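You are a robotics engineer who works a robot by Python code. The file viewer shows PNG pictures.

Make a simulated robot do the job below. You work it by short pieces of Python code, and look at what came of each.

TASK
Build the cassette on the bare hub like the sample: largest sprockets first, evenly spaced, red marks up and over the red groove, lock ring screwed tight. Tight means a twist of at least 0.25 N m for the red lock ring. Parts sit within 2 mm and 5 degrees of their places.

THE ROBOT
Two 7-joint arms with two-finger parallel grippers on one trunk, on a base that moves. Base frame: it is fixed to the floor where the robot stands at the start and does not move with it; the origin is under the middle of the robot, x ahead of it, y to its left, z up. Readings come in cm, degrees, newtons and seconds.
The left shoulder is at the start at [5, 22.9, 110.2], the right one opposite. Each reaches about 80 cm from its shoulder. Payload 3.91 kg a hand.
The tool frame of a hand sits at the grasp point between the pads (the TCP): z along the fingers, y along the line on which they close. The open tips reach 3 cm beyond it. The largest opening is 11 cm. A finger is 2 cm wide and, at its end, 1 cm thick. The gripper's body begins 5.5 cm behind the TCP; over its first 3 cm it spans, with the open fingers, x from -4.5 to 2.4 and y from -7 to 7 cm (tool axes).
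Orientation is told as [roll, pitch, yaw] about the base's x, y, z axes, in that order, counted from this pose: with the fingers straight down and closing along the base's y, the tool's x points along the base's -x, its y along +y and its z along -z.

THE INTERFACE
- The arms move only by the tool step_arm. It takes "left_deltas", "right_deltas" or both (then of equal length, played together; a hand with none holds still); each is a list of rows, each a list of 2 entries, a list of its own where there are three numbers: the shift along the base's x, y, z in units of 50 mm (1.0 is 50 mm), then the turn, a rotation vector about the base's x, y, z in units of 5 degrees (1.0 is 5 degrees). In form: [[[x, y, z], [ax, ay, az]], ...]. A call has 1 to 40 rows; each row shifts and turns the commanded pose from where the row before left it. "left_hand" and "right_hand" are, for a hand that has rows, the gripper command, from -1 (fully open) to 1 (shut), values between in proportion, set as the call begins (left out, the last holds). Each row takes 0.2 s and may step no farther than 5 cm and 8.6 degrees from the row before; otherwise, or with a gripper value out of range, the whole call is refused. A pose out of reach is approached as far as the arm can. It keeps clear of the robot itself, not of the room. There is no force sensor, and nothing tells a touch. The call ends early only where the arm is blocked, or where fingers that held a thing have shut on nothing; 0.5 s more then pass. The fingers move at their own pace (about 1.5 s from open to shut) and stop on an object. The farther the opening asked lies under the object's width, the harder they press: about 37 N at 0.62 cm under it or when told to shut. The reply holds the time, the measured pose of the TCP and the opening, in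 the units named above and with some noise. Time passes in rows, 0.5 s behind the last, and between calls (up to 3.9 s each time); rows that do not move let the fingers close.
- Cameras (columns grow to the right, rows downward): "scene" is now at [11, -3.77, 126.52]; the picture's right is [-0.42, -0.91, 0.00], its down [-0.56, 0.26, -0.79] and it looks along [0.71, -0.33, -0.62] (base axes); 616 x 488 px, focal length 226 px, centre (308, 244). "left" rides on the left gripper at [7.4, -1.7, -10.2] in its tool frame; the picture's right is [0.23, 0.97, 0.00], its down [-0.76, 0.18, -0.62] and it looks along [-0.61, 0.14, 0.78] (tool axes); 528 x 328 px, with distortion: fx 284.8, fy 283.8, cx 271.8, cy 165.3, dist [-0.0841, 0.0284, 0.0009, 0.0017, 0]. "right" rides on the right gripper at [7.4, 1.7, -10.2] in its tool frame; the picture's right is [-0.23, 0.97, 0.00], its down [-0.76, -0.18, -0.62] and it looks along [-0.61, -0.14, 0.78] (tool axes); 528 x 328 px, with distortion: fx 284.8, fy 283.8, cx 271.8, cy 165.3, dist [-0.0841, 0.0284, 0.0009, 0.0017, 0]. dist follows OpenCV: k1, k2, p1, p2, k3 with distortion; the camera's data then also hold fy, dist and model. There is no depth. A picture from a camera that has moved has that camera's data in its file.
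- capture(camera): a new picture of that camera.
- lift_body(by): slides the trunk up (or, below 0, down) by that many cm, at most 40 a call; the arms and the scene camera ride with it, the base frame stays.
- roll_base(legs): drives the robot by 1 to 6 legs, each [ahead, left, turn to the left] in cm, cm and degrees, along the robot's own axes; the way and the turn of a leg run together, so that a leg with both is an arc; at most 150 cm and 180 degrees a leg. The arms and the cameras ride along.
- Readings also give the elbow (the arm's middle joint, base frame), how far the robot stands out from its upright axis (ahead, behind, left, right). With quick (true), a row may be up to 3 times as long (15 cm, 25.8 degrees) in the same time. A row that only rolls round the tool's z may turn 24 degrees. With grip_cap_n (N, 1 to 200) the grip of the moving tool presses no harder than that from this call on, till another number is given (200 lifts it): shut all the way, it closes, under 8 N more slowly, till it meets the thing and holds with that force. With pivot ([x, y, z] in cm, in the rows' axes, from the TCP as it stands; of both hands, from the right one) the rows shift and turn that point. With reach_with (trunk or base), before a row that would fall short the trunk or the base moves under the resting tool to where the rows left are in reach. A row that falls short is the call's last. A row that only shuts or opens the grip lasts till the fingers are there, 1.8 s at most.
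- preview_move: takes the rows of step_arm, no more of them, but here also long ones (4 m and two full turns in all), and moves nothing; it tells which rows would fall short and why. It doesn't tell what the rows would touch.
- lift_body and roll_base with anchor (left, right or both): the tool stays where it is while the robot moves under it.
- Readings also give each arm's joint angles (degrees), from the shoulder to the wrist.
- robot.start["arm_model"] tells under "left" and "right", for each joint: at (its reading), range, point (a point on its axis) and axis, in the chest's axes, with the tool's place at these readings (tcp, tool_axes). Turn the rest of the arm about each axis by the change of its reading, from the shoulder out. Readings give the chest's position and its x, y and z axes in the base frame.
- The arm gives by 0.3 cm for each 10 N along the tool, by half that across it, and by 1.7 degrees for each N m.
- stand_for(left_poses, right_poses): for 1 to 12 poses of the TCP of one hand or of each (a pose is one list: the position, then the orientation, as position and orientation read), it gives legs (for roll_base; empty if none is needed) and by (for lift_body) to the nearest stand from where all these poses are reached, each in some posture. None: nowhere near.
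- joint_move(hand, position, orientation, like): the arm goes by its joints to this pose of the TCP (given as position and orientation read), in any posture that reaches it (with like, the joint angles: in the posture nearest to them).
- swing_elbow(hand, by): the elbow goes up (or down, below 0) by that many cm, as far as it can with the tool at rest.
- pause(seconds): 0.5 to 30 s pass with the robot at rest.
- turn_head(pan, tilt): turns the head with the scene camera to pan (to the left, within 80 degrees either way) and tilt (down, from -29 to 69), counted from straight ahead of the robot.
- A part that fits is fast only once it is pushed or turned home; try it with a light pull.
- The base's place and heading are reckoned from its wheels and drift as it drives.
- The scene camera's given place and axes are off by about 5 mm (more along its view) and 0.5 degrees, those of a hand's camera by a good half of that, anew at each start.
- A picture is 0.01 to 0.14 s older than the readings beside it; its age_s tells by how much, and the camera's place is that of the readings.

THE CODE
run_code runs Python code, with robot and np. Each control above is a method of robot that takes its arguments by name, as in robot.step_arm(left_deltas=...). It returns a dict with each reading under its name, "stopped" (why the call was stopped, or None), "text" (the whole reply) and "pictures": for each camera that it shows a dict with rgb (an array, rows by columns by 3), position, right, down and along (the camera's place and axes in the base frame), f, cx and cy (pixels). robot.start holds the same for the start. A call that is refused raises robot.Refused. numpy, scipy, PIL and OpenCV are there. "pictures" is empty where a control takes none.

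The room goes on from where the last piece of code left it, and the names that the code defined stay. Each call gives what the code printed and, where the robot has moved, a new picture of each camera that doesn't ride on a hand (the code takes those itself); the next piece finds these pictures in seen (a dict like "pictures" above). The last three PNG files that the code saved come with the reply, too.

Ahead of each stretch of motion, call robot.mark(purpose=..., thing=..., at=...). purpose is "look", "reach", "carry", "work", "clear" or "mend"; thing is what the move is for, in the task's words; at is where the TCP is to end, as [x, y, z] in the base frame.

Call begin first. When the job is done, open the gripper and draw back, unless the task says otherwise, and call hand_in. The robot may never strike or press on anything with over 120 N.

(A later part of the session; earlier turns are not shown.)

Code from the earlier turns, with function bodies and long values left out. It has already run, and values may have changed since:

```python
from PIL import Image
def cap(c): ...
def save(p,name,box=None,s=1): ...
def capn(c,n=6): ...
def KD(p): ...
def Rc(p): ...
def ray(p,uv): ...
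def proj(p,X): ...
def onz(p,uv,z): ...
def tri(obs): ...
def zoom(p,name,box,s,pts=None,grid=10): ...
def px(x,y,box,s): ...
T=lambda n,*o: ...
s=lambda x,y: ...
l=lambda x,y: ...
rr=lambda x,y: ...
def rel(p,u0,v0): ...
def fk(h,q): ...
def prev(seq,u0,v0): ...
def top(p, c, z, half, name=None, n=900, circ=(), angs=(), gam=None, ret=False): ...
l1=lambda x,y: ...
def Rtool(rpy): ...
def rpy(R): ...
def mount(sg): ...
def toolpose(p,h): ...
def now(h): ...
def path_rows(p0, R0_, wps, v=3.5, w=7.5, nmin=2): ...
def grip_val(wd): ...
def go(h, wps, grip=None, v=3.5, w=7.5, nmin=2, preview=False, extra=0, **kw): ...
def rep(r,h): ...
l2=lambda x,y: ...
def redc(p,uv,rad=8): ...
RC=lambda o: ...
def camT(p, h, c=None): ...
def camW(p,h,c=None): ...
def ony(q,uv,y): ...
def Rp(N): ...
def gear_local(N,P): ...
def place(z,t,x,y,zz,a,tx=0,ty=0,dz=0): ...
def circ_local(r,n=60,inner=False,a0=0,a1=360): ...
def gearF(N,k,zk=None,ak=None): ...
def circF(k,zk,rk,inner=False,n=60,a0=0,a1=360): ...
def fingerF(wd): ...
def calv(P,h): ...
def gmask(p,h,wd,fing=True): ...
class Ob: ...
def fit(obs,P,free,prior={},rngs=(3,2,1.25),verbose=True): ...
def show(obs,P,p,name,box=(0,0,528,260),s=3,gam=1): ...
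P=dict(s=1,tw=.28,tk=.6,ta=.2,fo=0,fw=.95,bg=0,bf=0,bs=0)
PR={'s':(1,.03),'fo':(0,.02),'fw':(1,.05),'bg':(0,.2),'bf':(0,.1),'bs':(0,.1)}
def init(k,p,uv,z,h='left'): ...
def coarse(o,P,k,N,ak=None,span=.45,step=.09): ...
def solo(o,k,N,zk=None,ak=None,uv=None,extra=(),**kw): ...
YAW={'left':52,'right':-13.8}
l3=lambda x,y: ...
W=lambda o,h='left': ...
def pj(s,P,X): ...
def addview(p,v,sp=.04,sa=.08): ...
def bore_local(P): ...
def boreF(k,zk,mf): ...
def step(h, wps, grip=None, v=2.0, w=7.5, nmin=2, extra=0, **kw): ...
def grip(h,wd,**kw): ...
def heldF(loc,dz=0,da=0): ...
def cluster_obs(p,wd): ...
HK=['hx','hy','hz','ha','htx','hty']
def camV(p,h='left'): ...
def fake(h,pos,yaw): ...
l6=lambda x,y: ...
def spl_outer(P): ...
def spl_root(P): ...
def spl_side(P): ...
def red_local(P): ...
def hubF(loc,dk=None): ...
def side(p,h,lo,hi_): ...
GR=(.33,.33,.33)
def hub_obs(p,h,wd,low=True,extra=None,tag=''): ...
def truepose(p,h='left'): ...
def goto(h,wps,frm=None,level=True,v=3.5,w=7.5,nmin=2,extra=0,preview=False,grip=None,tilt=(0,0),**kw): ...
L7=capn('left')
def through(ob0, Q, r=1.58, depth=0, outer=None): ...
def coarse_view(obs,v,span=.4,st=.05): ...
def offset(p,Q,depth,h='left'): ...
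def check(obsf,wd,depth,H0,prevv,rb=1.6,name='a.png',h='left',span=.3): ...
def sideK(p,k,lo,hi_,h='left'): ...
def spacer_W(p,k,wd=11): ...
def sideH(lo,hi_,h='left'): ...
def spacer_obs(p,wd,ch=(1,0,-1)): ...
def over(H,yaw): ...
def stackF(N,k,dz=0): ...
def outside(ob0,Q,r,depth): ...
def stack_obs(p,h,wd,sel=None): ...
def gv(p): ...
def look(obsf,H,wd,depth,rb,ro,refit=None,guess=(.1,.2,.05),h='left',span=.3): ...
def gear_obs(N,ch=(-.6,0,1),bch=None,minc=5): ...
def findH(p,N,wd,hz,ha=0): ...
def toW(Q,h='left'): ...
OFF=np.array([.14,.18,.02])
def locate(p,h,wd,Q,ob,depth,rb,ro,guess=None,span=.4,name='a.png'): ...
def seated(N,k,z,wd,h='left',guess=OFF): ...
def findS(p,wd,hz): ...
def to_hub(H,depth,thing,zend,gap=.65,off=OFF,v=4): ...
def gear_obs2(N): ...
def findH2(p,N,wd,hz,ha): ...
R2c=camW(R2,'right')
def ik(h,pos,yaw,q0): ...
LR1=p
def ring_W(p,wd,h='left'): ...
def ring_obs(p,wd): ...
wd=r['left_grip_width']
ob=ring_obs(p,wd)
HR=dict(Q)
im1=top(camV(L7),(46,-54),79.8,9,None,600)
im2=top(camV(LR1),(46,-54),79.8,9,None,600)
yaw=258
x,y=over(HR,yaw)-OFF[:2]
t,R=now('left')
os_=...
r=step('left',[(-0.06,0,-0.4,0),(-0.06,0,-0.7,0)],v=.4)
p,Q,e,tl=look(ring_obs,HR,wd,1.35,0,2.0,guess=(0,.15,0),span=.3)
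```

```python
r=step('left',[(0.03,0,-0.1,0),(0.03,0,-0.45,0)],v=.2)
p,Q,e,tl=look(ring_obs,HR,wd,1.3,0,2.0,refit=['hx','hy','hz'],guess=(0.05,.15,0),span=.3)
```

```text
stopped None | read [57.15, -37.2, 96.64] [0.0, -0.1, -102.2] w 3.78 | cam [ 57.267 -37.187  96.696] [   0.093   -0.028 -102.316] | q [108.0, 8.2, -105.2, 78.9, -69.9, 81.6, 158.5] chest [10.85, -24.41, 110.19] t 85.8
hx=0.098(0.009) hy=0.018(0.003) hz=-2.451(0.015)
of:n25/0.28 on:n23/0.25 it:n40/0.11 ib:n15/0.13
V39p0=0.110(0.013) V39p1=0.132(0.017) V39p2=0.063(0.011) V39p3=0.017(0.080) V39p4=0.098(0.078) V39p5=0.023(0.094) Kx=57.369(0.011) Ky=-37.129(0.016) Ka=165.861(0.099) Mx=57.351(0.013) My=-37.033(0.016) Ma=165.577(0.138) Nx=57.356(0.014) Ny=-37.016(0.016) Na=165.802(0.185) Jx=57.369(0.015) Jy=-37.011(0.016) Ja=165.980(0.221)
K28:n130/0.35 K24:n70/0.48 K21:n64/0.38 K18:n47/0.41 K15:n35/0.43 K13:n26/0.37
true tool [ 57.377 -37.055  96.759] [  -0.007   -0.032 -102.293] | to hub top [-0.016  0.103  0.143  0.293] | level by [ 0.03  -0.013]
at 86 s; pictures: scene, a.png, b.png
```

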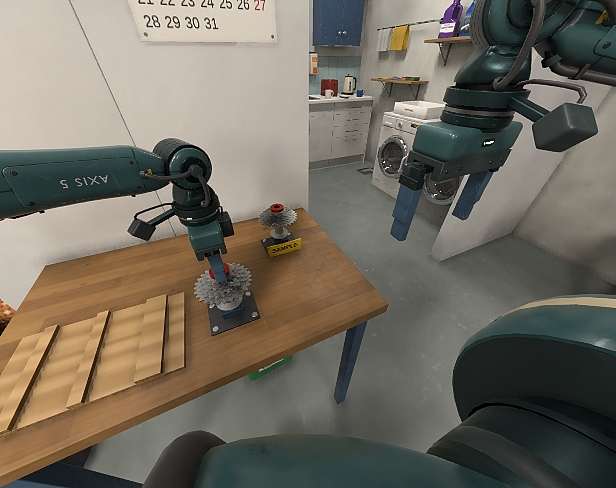

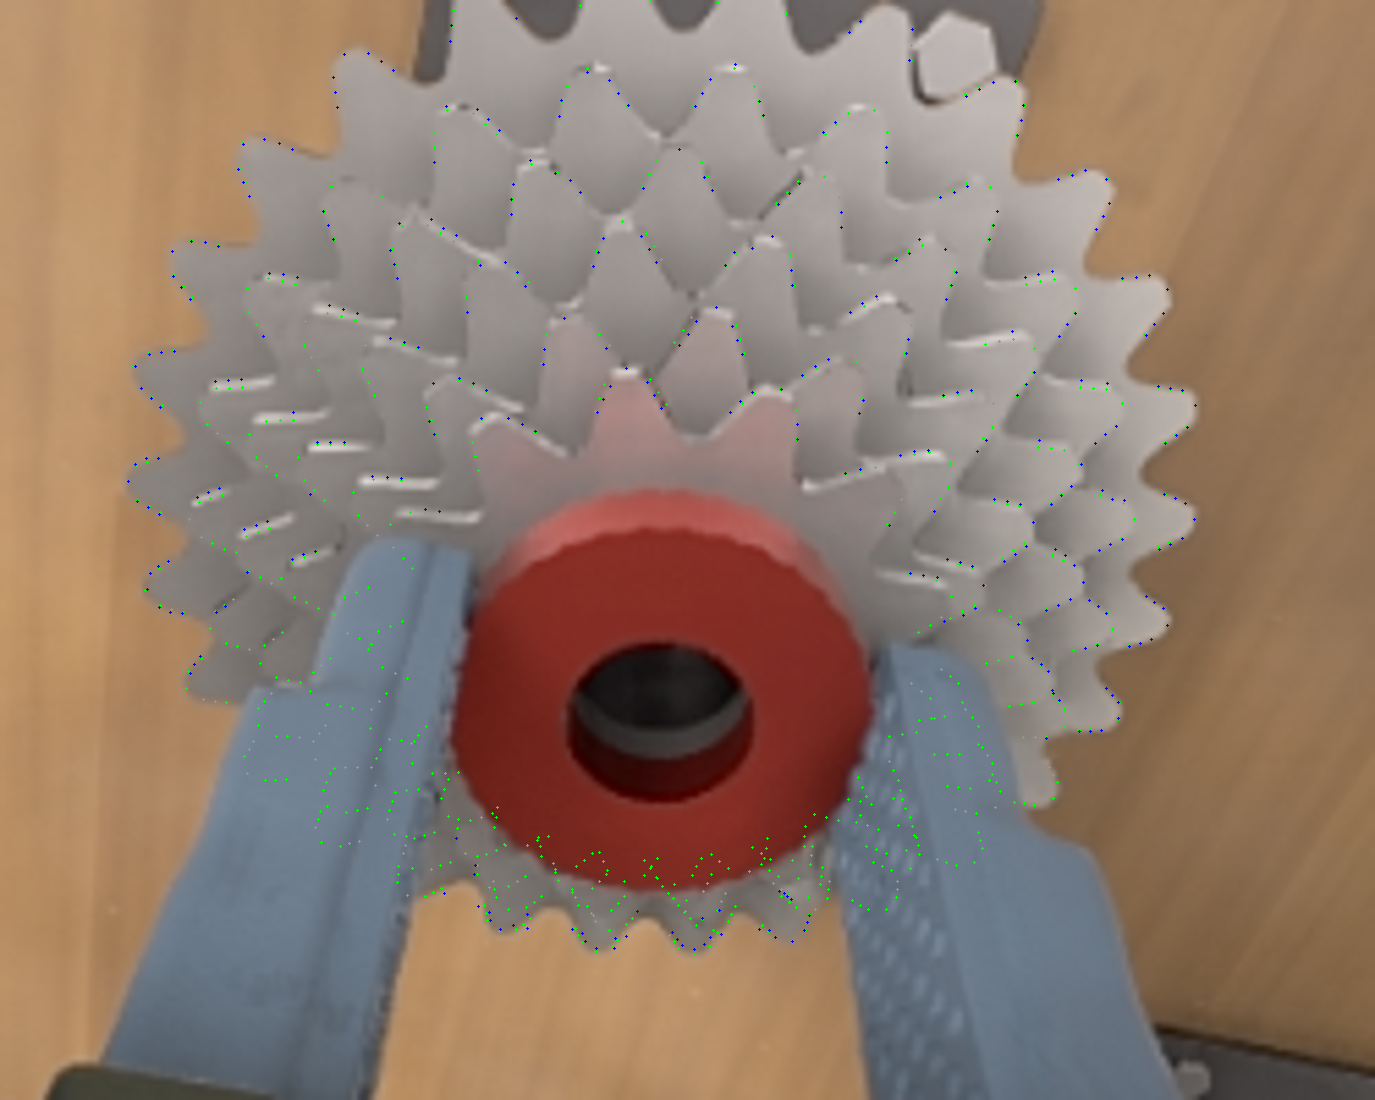

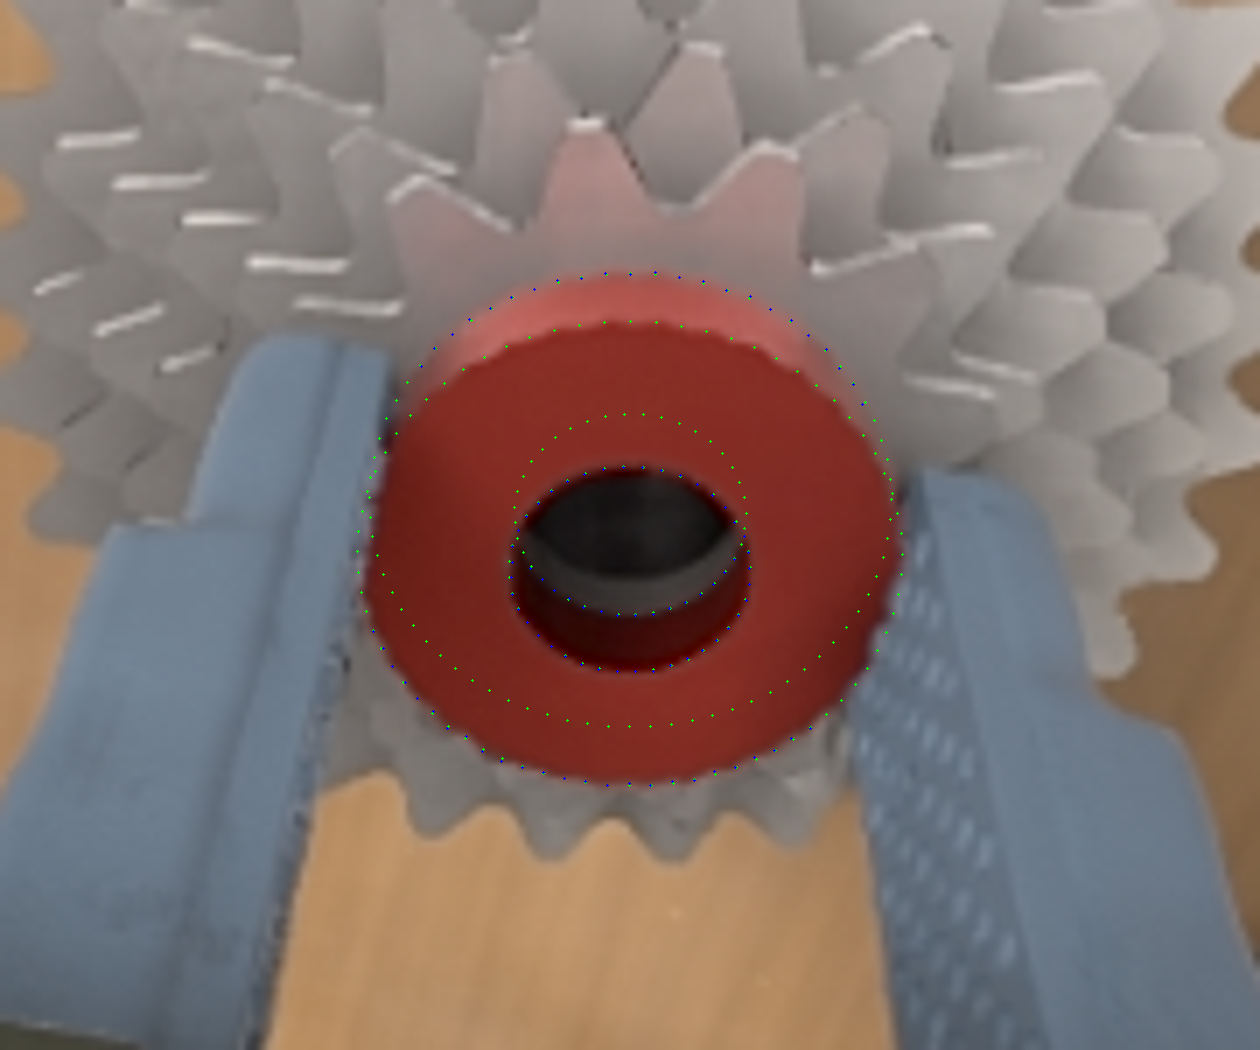

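```python
sc=1.95/P['Ro']
for k in('Ro','Ri','Rt'):P[k]*=sc
HR.update(hx=0,hy=0,hz=-2.3)
def ringstate(wd):
    global HR
    p,Q,e,tl=look(ring_obs,HR,wd,0,0,2.0,refit=['hx','hy','hz'],guess=(0.12,.15,0.02),span=.3)
    HR.update({k:Q[k] for k in HK});print('RING TOP z %.3f  gap to 13T %.3f'%(P['Hz']-e[2],P['Hz']-e[2]-P['Rt']-P['Jz']));return p
p=ringstate(3.8)
robot.mark(purpose='work',thing='red lock ring',at=[57.35,-37.05,96.4])
r=step('left',[(0,0,-0.12,-165)],w=8.4)
p=ringstate(3.8)
```

```text
hx=0.011(0.009) hy=-0.002(0.003) hz=-2.309(0.015)
of:n24/0.33 on:n22/0.21 it:n40/0.11 ib:n15/0.12
V40p0=0.110(0.013) V40p1=0.136(0.017) V40p2=0.067(0.010) V40p3=-0.029(0.079) V40p4=0.094(0.076) V40p5=0.023(0.094) Kx=57.370(0.011) Ky=-37.130(0.016) Ka=165.851(0.099) Mx=57.352(0.013) My=-37.034(0.016) Ma=165.574(0.137) Nx=57.356(0.014) Ny=-37.016(0.016) Na=165.801(0.184) Jx=57.368(0.015) Jy=-37.009(0.016) Ja=165.988(0.219)
K28:n131/0.36 K24:n71/0.51 K21:n62/0.36 K18:n47/0.39 K15:n35/0.42 K13:n25/0.32
true tool [ 57.377 -37.051  96.763] [   0.007   -0.076 -102.293] | to hub top [-0.016  0.012 -1.303  0.293] | level by [ 0.076 -0.009]
RING TOP z 94.454  gap to 13T 0.448
stopped None | read [57.31, -37.3, 96.51] [0.0, 0.0, 92.8] w 3.78 | cam [ 57.285 -37.13   96.723] [-0.074  0.112 92.719] | q [99.6, 9.4, -93.5, 78.6, -80.3, 90.0, -4.6] chest [10.82, -24.41, 110.19] t 90.5
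hx=0.056(0.012) hy=0.007(0.004) hz=-2.367(0.018)
of:n24/0.20 on:n16/0.81 it:n40/0.13 ib:n8/0.25
V41p0=0.086(0.013) V41p1=0.054(0.012) V41p2=-0.053(0.009) V41p3=-0.030(0.064) V41p4=0.047(0.065) V41p5=-0.019(0.094) Kx=57.367(0.011) Ky=-37.065(0.011) Ka=165.942(0.097) Mx=57.348(0.013) My=-37.055(0.012) Ma=165.785(0.137) Nx=57.377(0.016) Ny=-37.050(0.012) Na=165.969(0.181) Jx=57.360(0.017) Jy=-37.085(0.014) Ja=166.611(0.309)
K28:n133/0.17 K24:n74/0.23 K21:n56/0.25 K18:n41/0.20 K15:n26/0.37 K13:n17/0.40
true tool [ 57.371 -37.076  96.67 ] [-0.025  0.139 92.701] | to hub top [ -0.006  -0.027  -1.152 165.299] | level by [0.138 0.031]
RING TOP z 94.303  gap to 13T 0.297
at 90 s; pictures: scene, a.png, b.png
```

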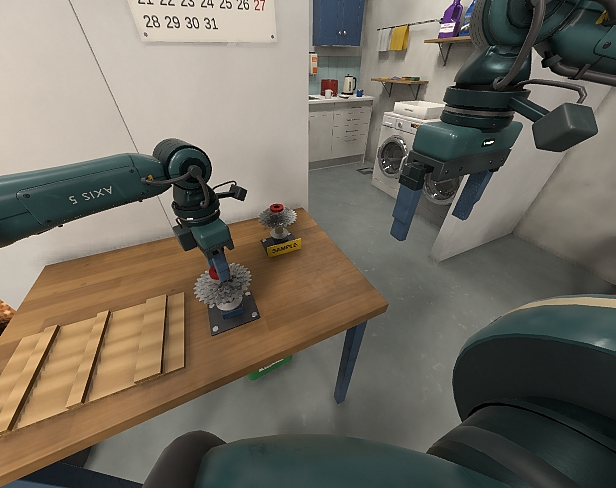

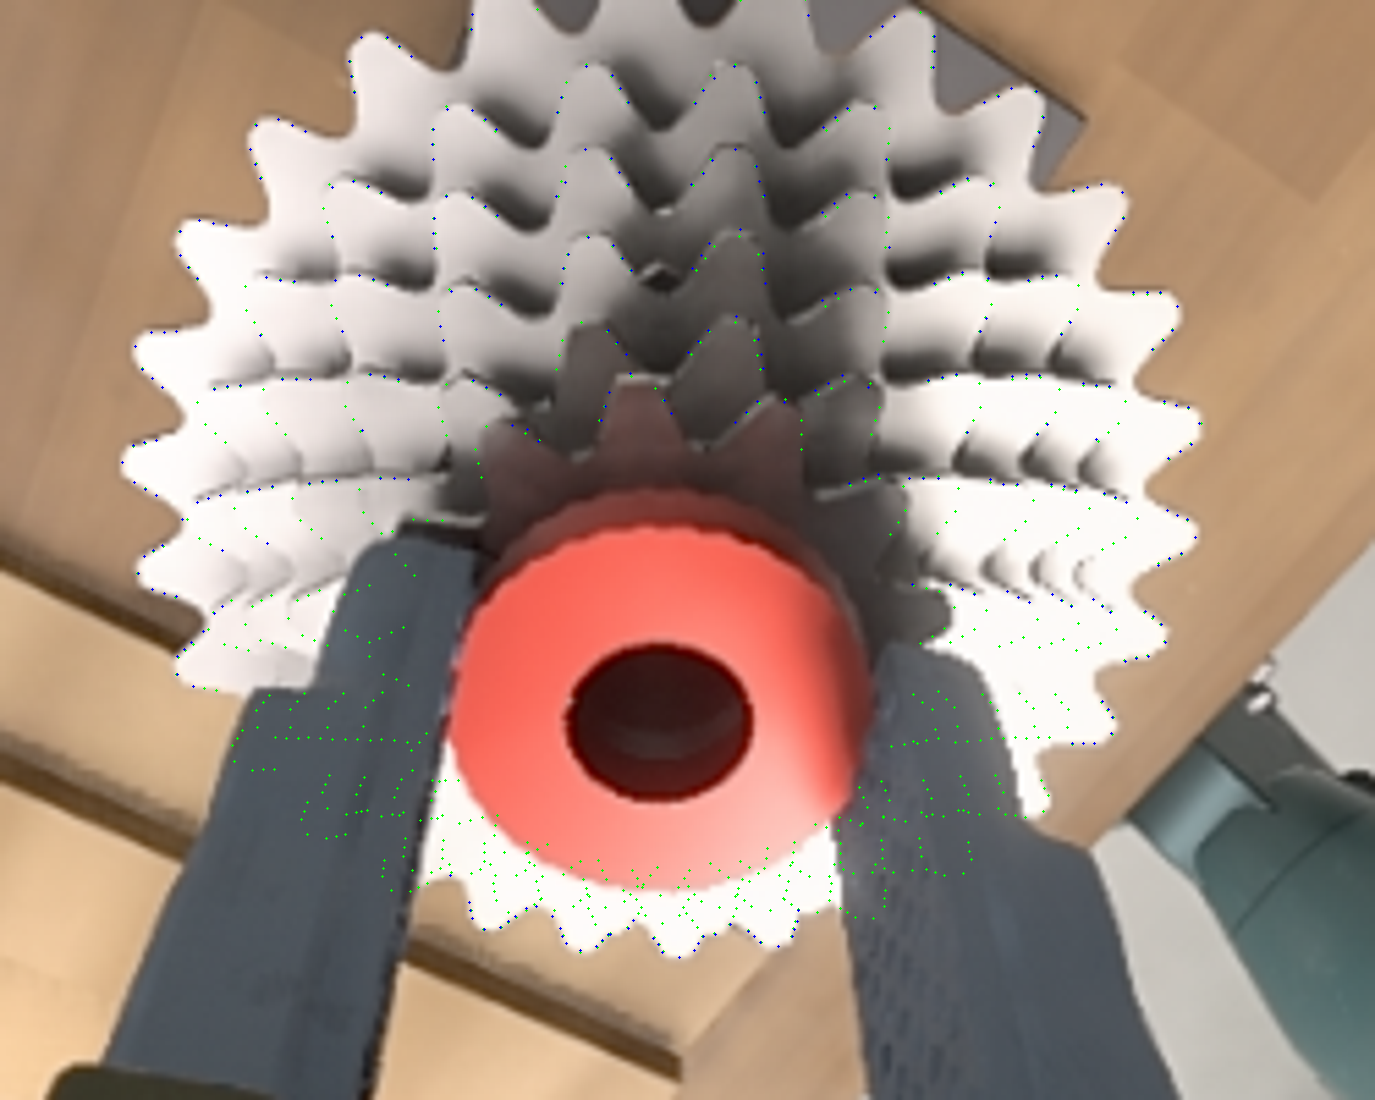

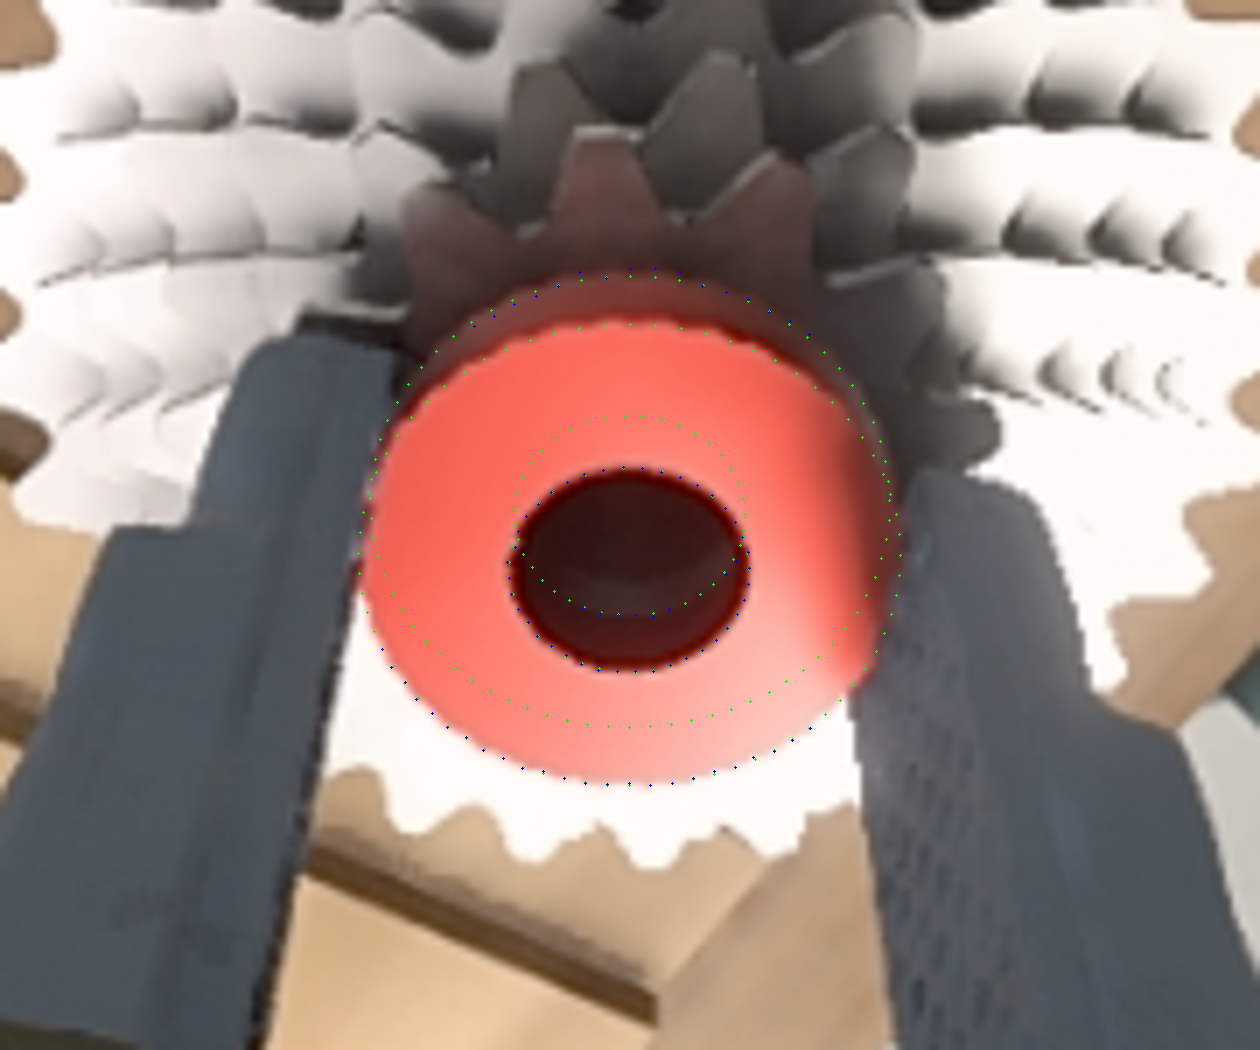

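```python
r=step('left',[(0,0,-0.08,-160)],w=8.4)
p=ringstate(3.8)
```

```text
stopped None | read [57.31, -37.27, 96.46] [-0.1, -0.3, -67.2] w 3.78 | cam [ 57.351 -37.147  96.722] [ -0.163  -0.13  -67.234] | q [95.5, 9.7, -88.0, 79.0, -85.1, 93.7, -163.9] chest [10.92, -24.54, 110.24] t 95.0
hx=0.015(0.009) hy=-0.005(0.003) hz=-2.300(0.015)
of:n24/0.20 on:n19/0.28 it:n40/0.09 ib:n15/0.17
V42p0=-0.015(0.012) V42p1=0.119(0.014) V42p2=-0.086(0.008) V42p3=0.111(0.067) V42p4=-0.121(0.067) V42p5=-0.016(0.095) Kx=57.370(0.011) Ky=-37.097(0.012) Ka=165.758(0.099) Mx=57.333(0.013) My=-37.057(0.013) Ma=165.379(0.142) Nx=57.376(0.015) Ny=-37.017(0.014) Na=166.657(0.226) Jx=57.365(0.015) Jy=-37.025(0.018) Ja=166.454(0.351)
K28:n129/0.19 K24:n80/0.29 K21:n68/0.28 K18:n46/0.35 K15:n31/0.56 K13:n20/0.58
true tool [ 57.336 -37.028  96.636] [ -0.008  -0.074 -67.25 ] | to hub top [  0.018  -0.007  -1.184 -34.75 ] | level by [0.072 0.021]
RING TOP z 94.336  gap to 13T 0.329
at 95 s; pictures: scene, a.png, b.png
```

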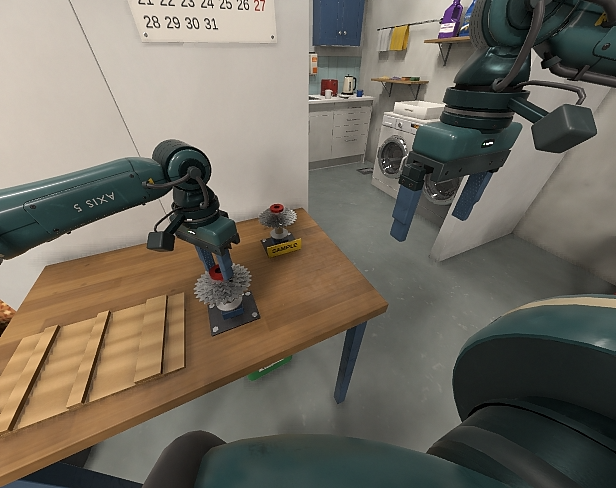

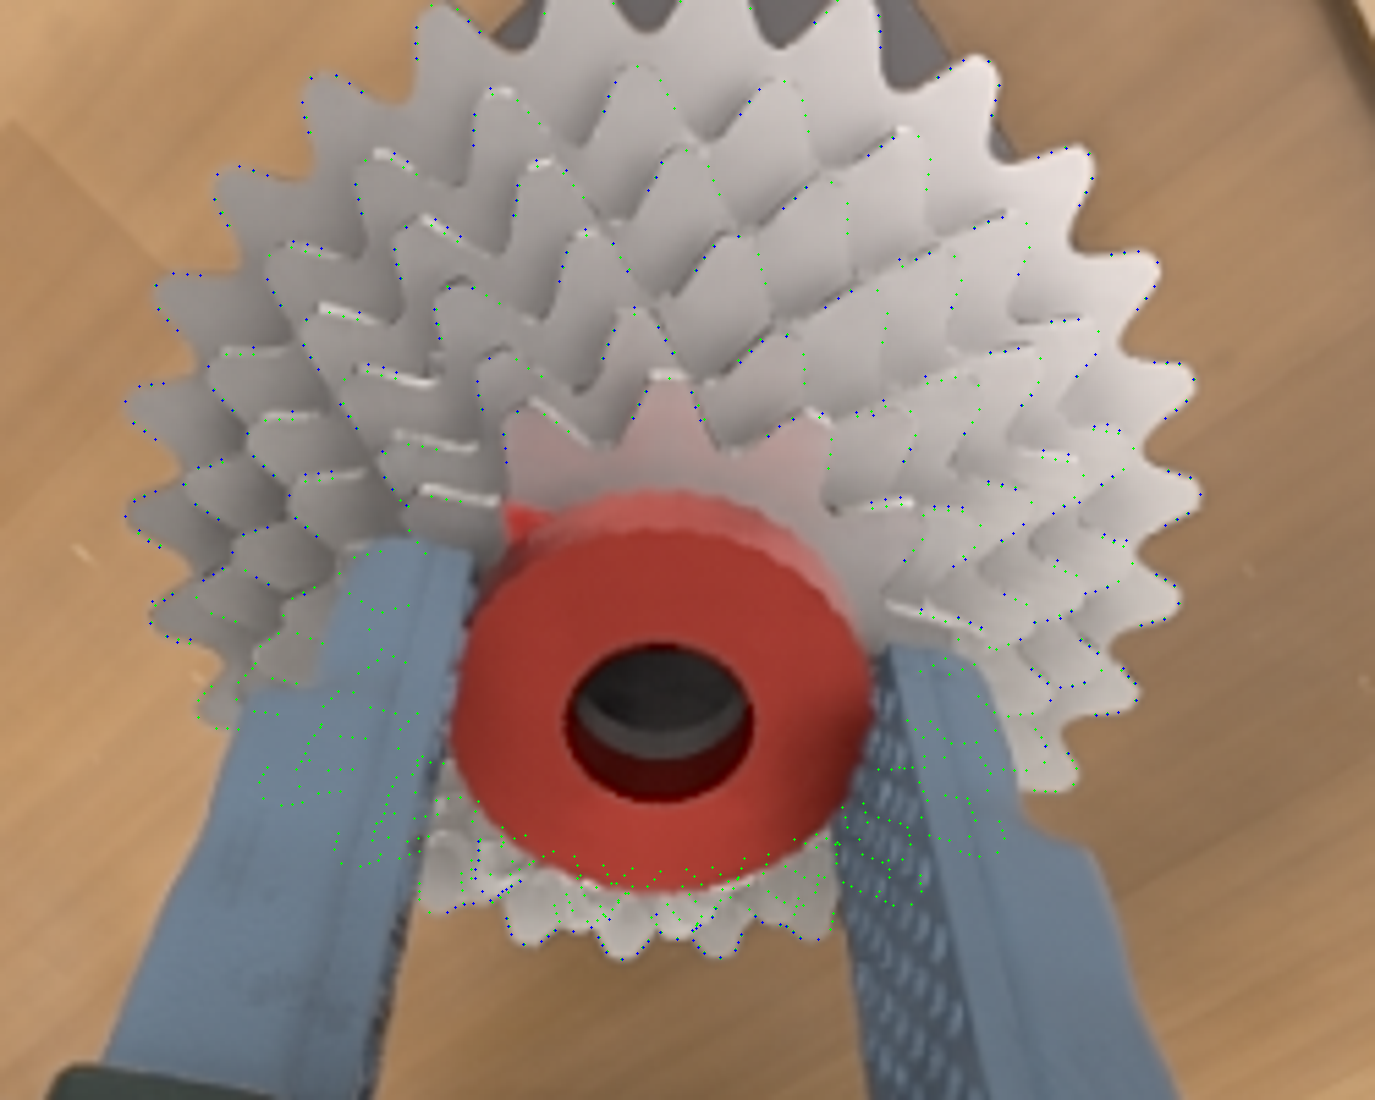

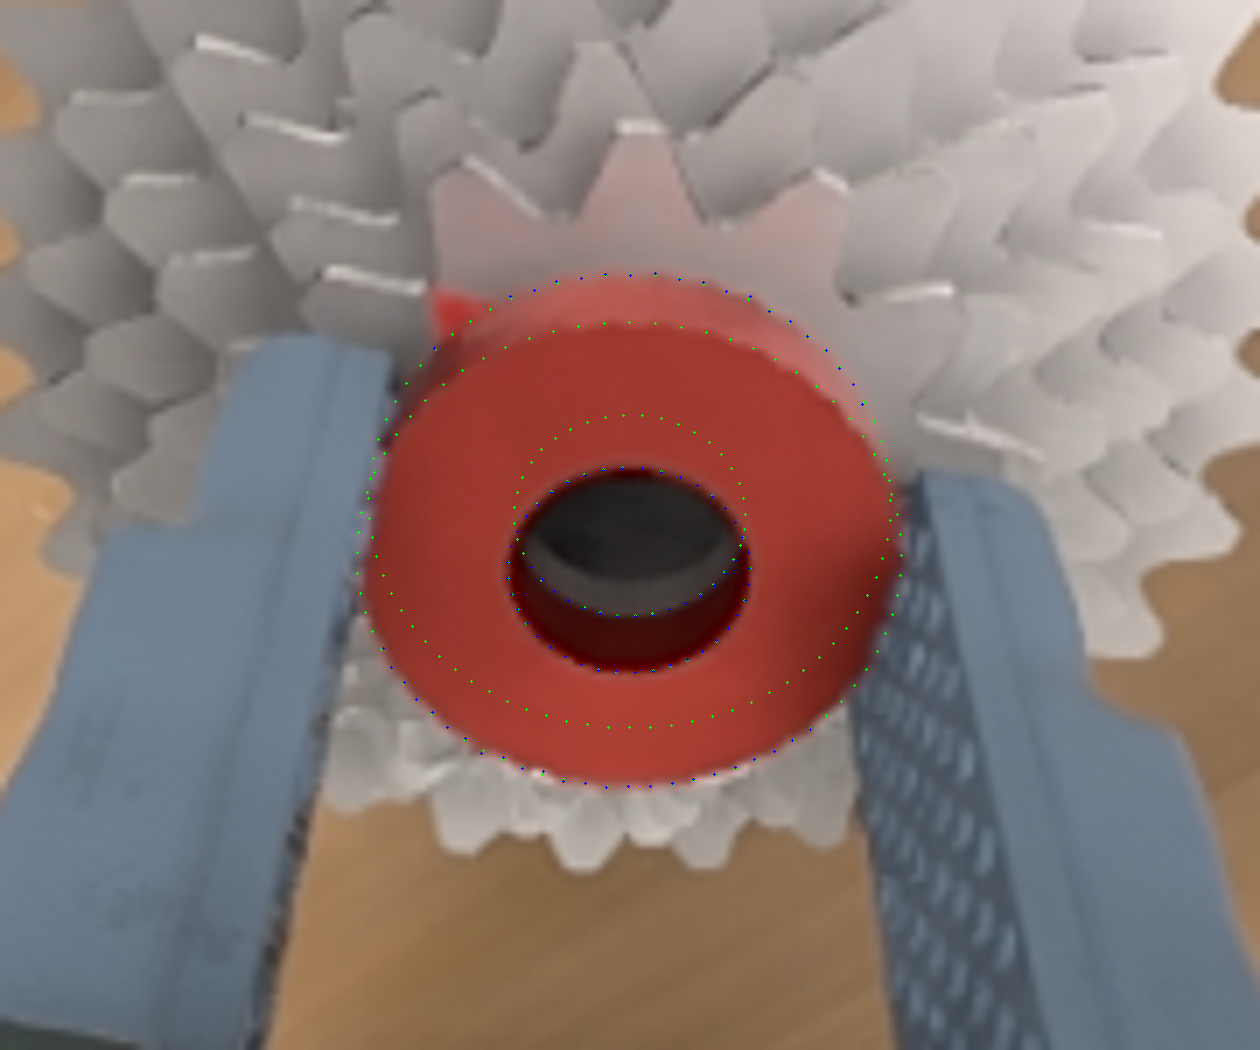

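```python
r=step('left',[(0,0,0.35,0)],v=.3)
p=ringstate(3.8)
```

```text
stopped None | read [57.31, -37.27, 96.46] [-0.1, -0.2, -67.2] w 3.78 | cam [ 57.35  -37.15   96.717] [ -0.178  -0.018 -67.245] | q [95.6, 9.6, -88.0, 78.8, -85.1, 93.8, -163.9] chest [10.94, -24.54, 110.23] t 95.8
hx=0.013(0.009) hy=-0.006(0.003) hz=-2.296(0.015)
of:n24/0.24 on:n19/0.26 it:n40/0.10 ib:n15/0.11
V43p0=-0.004(0.012) V43p1=0.116(0.015) V43p2=-0.072(0.008) V43p3=0.083(0.066) V43p4=-0.074(0.066) V43p5=-0.014(0.094) Kx=57.374(0.011) Ky=-37.106(0.014) Ka=165.908(0.098) Mx=57.338(0.013) My=-37.067(0.015) Ma=165.474(0.143) Nx=57.378(0.014) Ny=-37.020(0.015) Na=166.739(0.217) Jx=57.348(0.015) Jy=-36.976(0.017) Ja=166.083(0.254)
K28:n130/0.21 K24:n77/0.28 K21:n73/0.31 K18:n47/0.42 K15:n32/0.56 K13:n27/0.59
true tool [ 57.345 -37.034  96.644] [ -0.078   0.03  -67.259] | to hub top [  0.015  -0.006  -1.197 -34.741] | level by [ 0.002 -0.083]
RING TOP z 94.348  gap to 13T 0.342
at 96 s; pictures: scene, a.png, b.png
```

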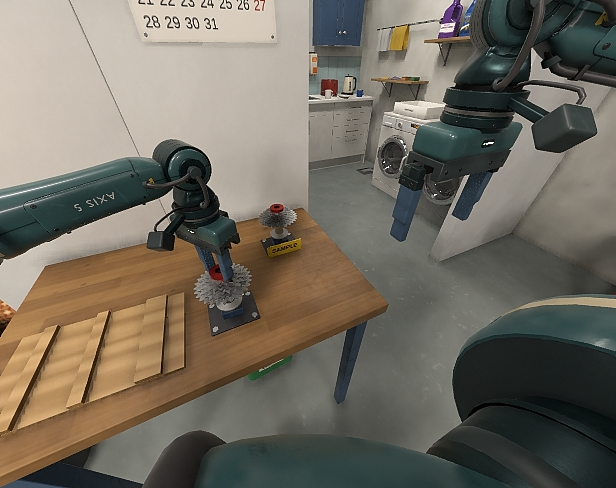

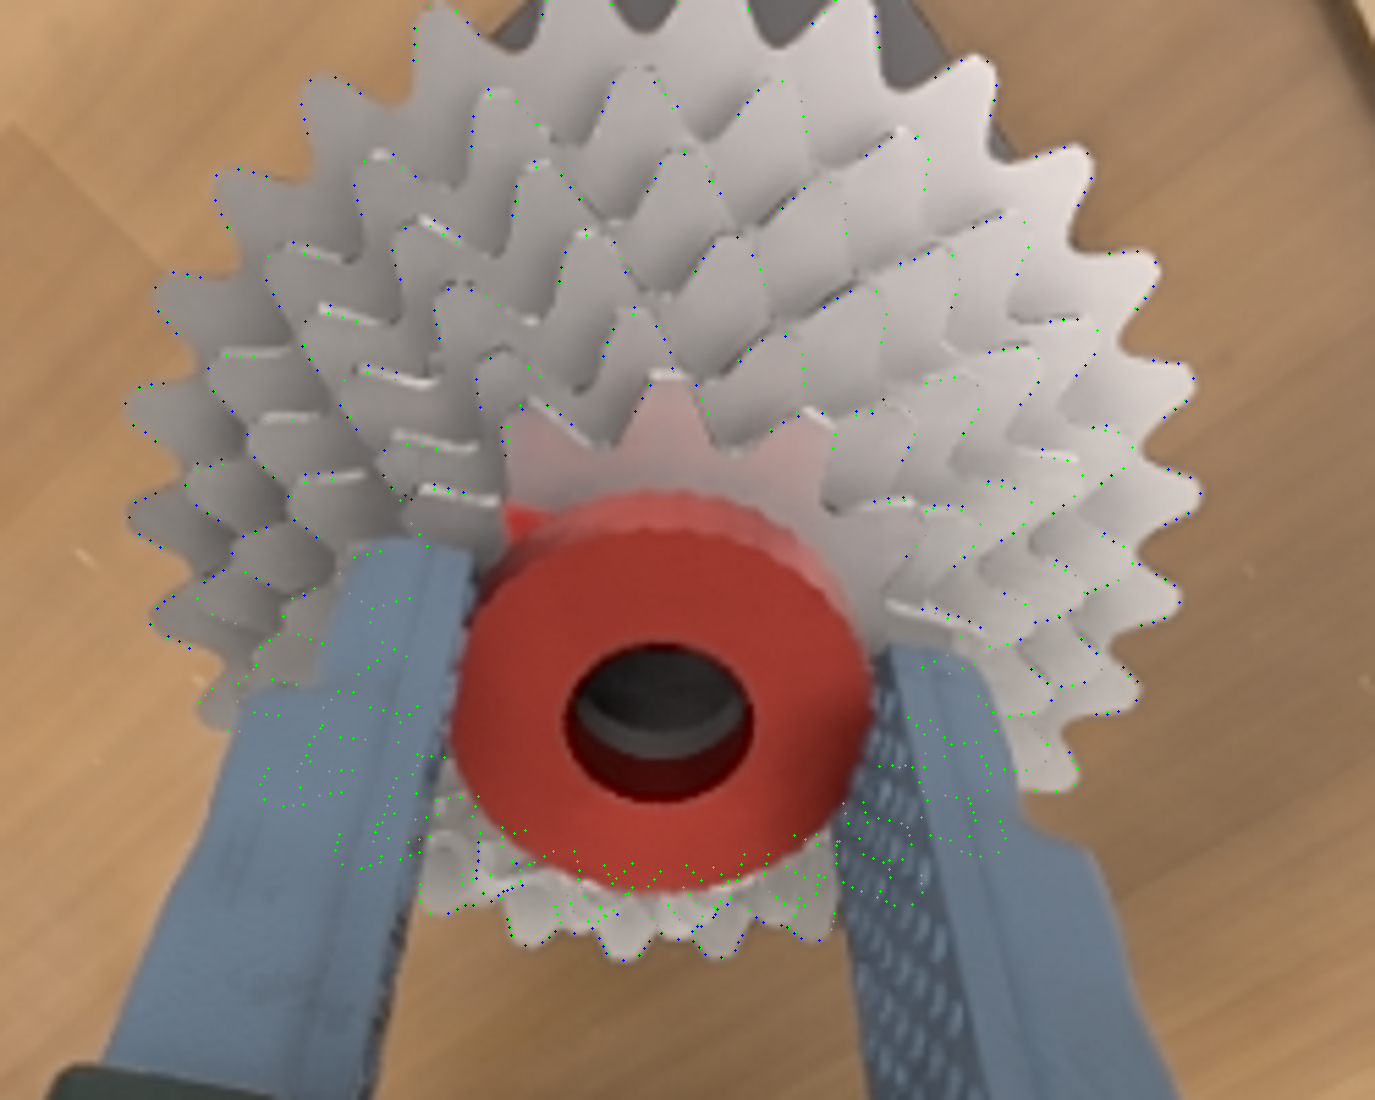

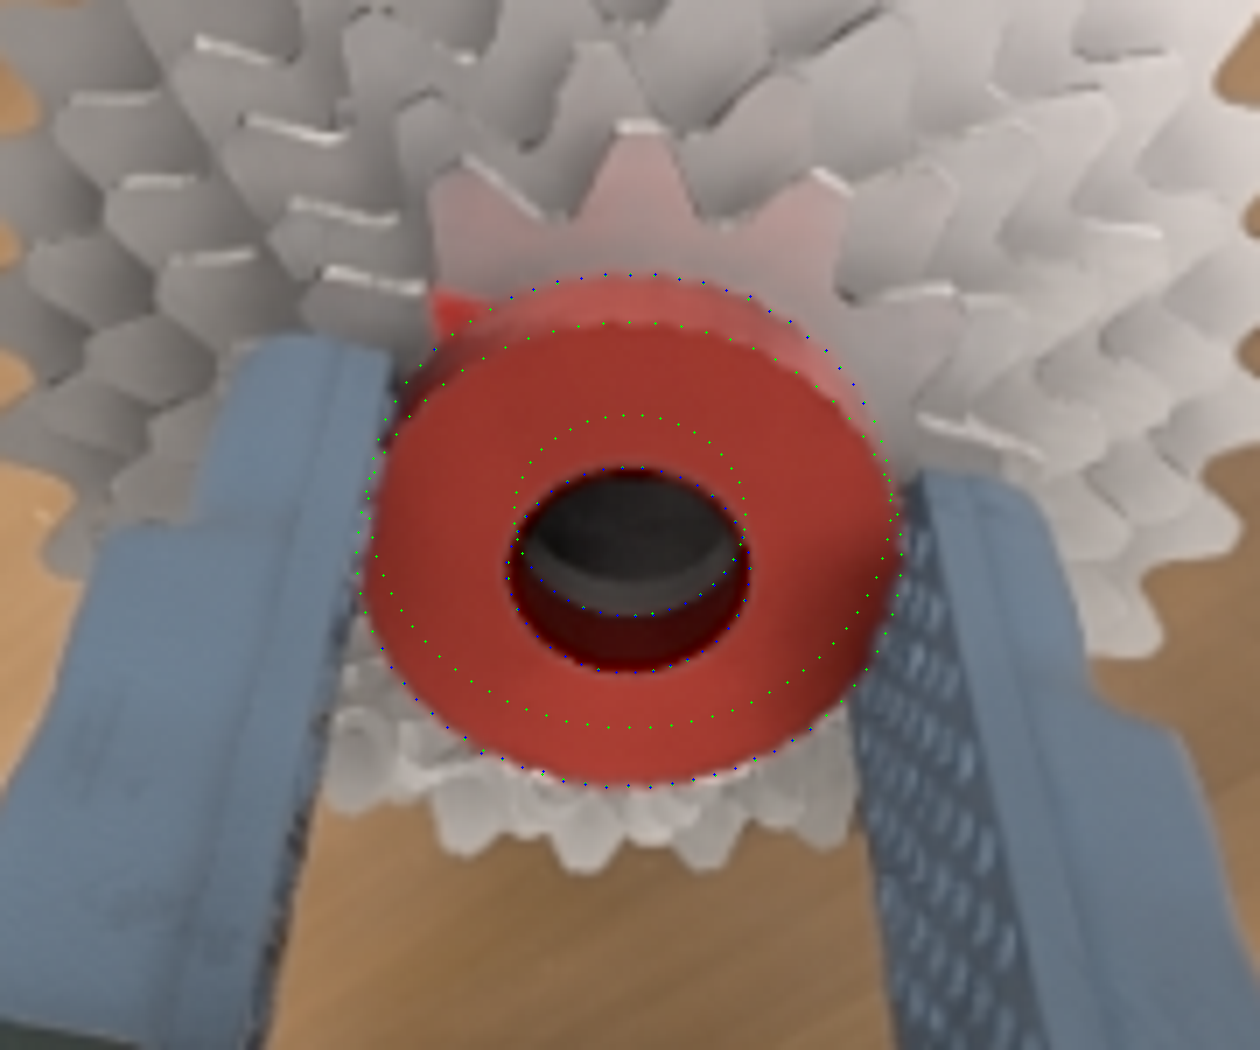

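```python
def roll(total,rate=22,shift=(0,0,0),**kw):
    sg=np.sign(total);a=abs(total);ends=[7.5];n=int(np.ceil((a-15-28)/rate));mid=[14]+[(a-15-28)/n]*n+[14]
    sh=[float(x)/10 for x in shift]
    rows=[[sh,[0,0,sg*1.5]]]+[[[0,0,0],[0,0,float(sg*m/5)]] for m in mid]+[[sh,[0,0,sg*1.5]]]
    rows=[[list(map(float,a_)),list(map(float,b_))] for a_,b_ in rows]
    pv=robot.preview_move(left_deltas=rows)['text']
    if 'every row' not in pv: print('NOT MOVED',pv);return None
    r=robot.step_arm(left_deltas=rows,**kw);YAW['left']+=total;return rep(r,'left')
r=grip('left',5.2)
p=capn('left');Q=dict(P);Q.update({k:HR[k] for k in HK});ob=ring_obs(p,5.2);fit(ob,Q,['hx','hy','hz'],rngs=(5,3,1.25));HR.update({k:Q[k] for k in HK})
p=ringstate(5.2)
```

```text
stopped None | read [57.41, -37.24, 96.69] [-0.1, 0.0, -67.4] w 5.18 | cam [ 57.396 -37.288  96.754] [ -0.144   0.014 -67.31 ] | q [95.7, 9.4, -87.9, 78.4, -85.0, 94.0, -164.2] chest [10.94, -24.56, 110.25] t 96.4
hx=-0.076(0.008) hy=-0.066(0.003) hz=-2.529(0.014)
of:n36/0.22 on:n23/0.27 it:n40/0.11 ib:n15/0.17
hx=-0.078(0.008) hy=-0.066(0.003) hz=-2.526(0.014)
of:n36/0.22 on:n24/0.33 it:n40/0.10 ib:n15/0.17
V44p0=0.050(0.013) V44p1=0.168(0.015) V44p2=0.099(0.009) V44p3=0.128(0.067) V44p4=-0.121(0.070) V44p5=0.015(0.094) Kx=57.385(0.011) Ky=-37.113(0.014) Ka=165.907(0.097) Mx=57.339(0.013) My=-37.046(0.015) Ma=165.549(0.153) Nx=57.346(0.014) Ny=-37.002(0.017) Na=165.861(0.191) Jx=57.350(0.013) Jy=-37.022(0.017) Ja=166.086(0.205)
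K28:n126/0.17 K24:n80/0.36 K21:n71/0.33 K18:n50/0.61 K15:n30/0.63 K13:n29/0.62
true tool [ 57.446 -37.119  96.853] [  0.017   0.085 -67.295] | to hub top [  0.003   0.016  -1.176 -34.705] | level by [-0.085 -0.017]
RING TOP z 94.327  gap to 13T 0.321
at 96 s; pictures: scene, a.png, b.png
```

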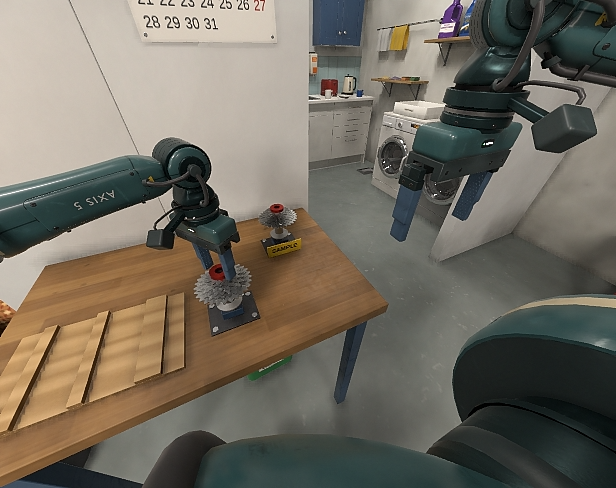

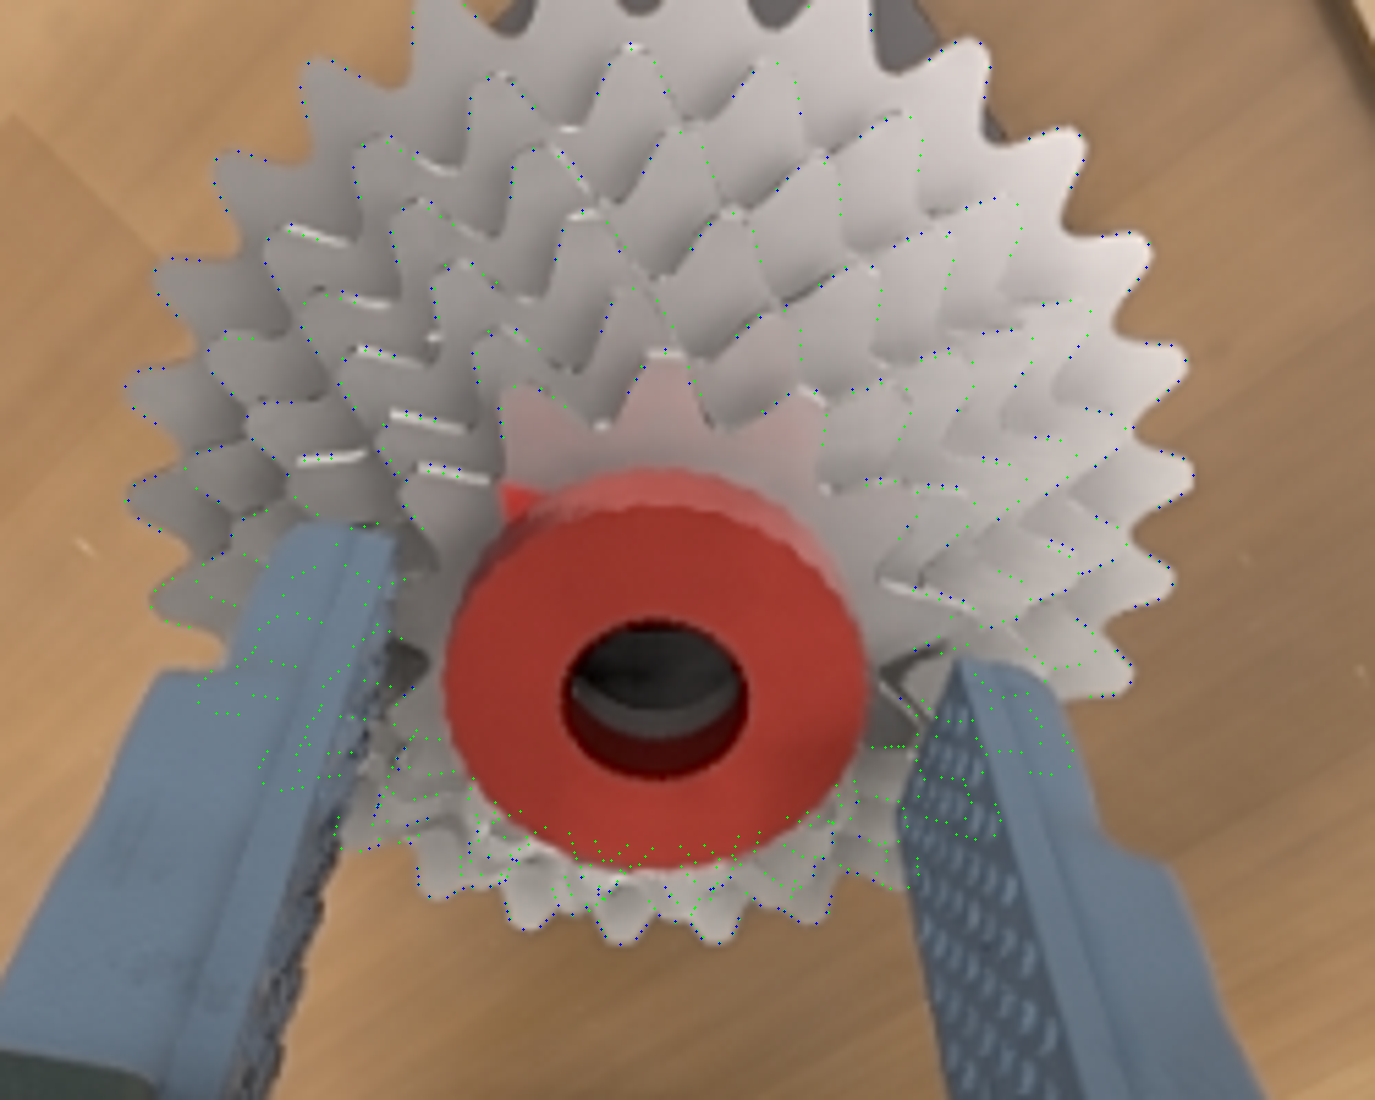

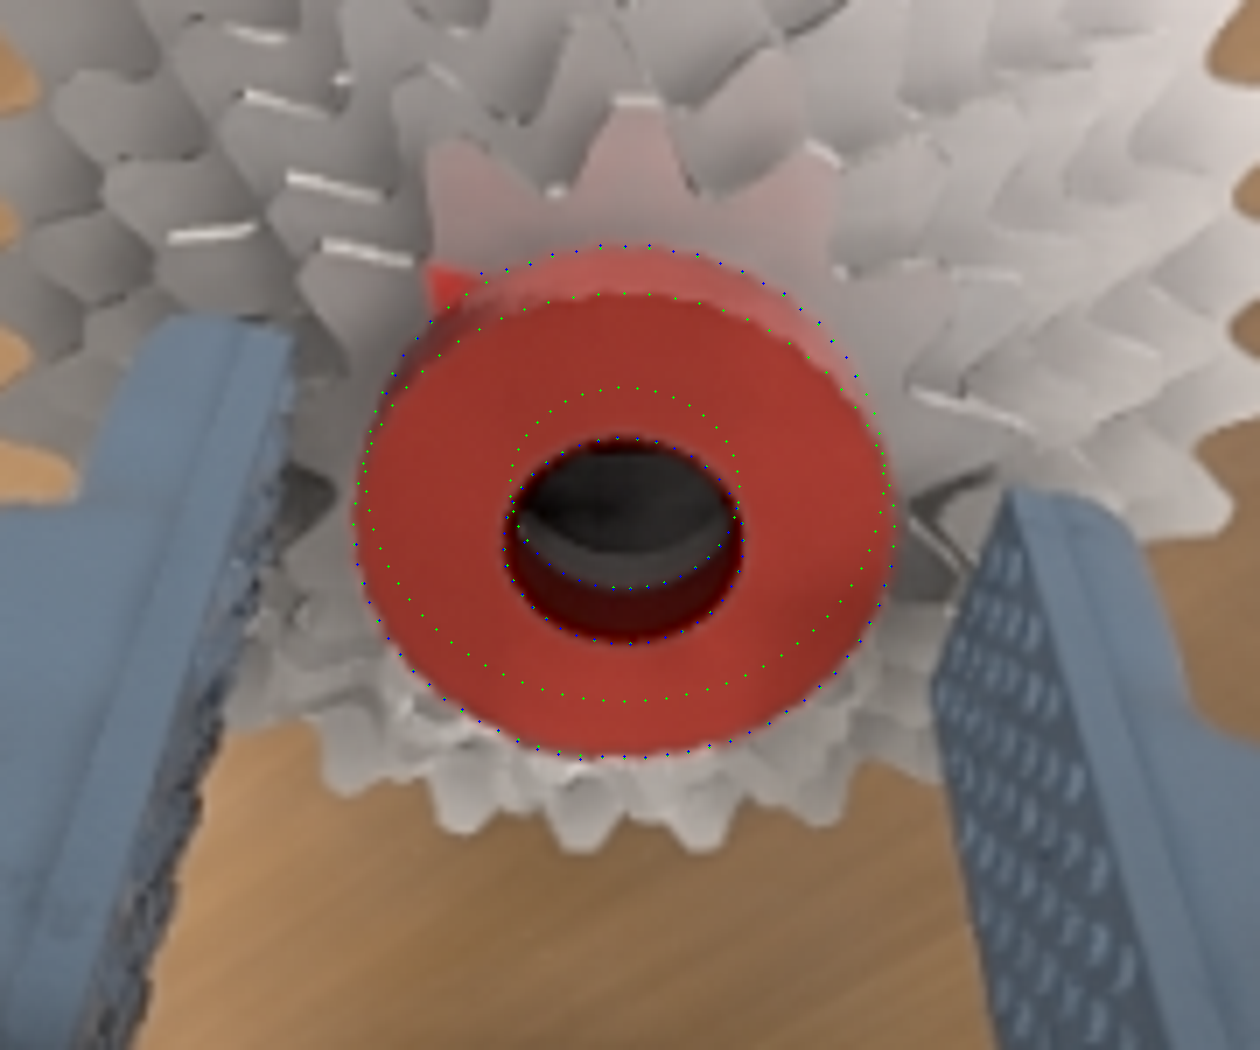

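```python
def ringhand(wd):
    p=capn('left');Q=dict(P);Q.update({k:HR[k] for k in HK});ob=ring_obs(p,wd);fit([ob[2]],Q,['hx','hy'],rngs=(6,3),verbose=False);fit(ob,Q,['hx','hy','hz'],rngs=(3,1.25));HR.update({k:Q[k] for k in HK});return Q
r=roll(330,23.5,(-0.08,0.06,-0.12))
Q=ringhand(5.2)
if r and abs(Q['hx'])<.25 and abs(Q['hy'])<.25 and -2.62<Q['hz']<-2.15:
    r=grip('left',0,grip_cap_n=35)
    r=roll(-330,17,(0,0,-0.12))
    Q=ringhand(3.8);p=ringstate(3.8)
```

```text
stopped None | read [57.07, -37.1, 96.53] [0.1, 0.1, -96.8] w 5.18 | cam [ 57.266 -37.135  96.483] [  0.157   0.173 -96.781] | q [108.3, 8.0, -105.8, 79.1, -69.6, 81.3, 164.0] chest [10.97, -24.47, 110.19] t 100.2
hx=0.010(0.008) hy=0.076(0.003) hz=-2.239(0.013)
of:n36/0.27 on:n24/0.18 it:n40/0.07 ib:n15/0.22
stopped None | read [57.23, -37.17, 96.48] [0.2, 0.0, -96.9] w 3.79 | cam [ 57.212 -37.234  96.575] [  0.199   0.086 -96.929] | q [108.3, 8.1, -105.7, 79.1, -69.7, 81.3, 163.8] chest [10.99, -24.48, 110.19] t 101.2
stopped None | read [57.33, -37.3, 96.26] [0.0, 0.1, -66.7] w 3.79 | cam [ 57.227 -37.258  96.479] [  0.027   0.089 -66.857] | q [95.7, 9.6, -88.6, 78.9, -84.9, 93.4, -163.4] chest [10.89, -24.55, 110.39] t 105.9
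hx=0.005(0.008) hy=-0.007(0.003) hz=-2.262(0.014)
of:n24/0.18 on:n21/0.13 it:n40/0.08 ib:n15/0.16
hx=0.004(0.008) hy=-0.007(0.003) hz=-2.261(0.014)
of:n24/0.18 on:n21/0.16 it:n40/0.08 ib:n15/0.14
V45p0=0.116(0.012) V45p1=0.217(0.014) V45p2=0.040(0.009) V45p3=0.075(0.065) V45p4=-0.014(0.065) V45p5=0.039(0.095) Kx=57.379(0.011) Ky=-37.097(0.013) Ka=165.778(0.098) Mx=57.356(0.013) My=-37.046(0.014) Ma=165.698(0.179) Nx=57.357(0.014) Ny=-37.057(0.015) Na=165.734(0.220) Jx=57.337(0.014) Jy=-36.985(0.016) Ja=165.593(0.232)
K28:n130/0.21 K24:n80/0.35 K21:n67/0.30 K18:n44/0.40 K15:n26/0.34 K13:n26/0.67
true tool [ 57.343 -37.041  96.52 ] [  0.069   0.153 -66.818] | to hub top [  0.018  -0.013  -1.107 -35.182] | level by [-0.168  0.003]
RING TOP z 94.258  gap to 13T 0.252
at 106 s; pictures: scene, a.png, b.png
```

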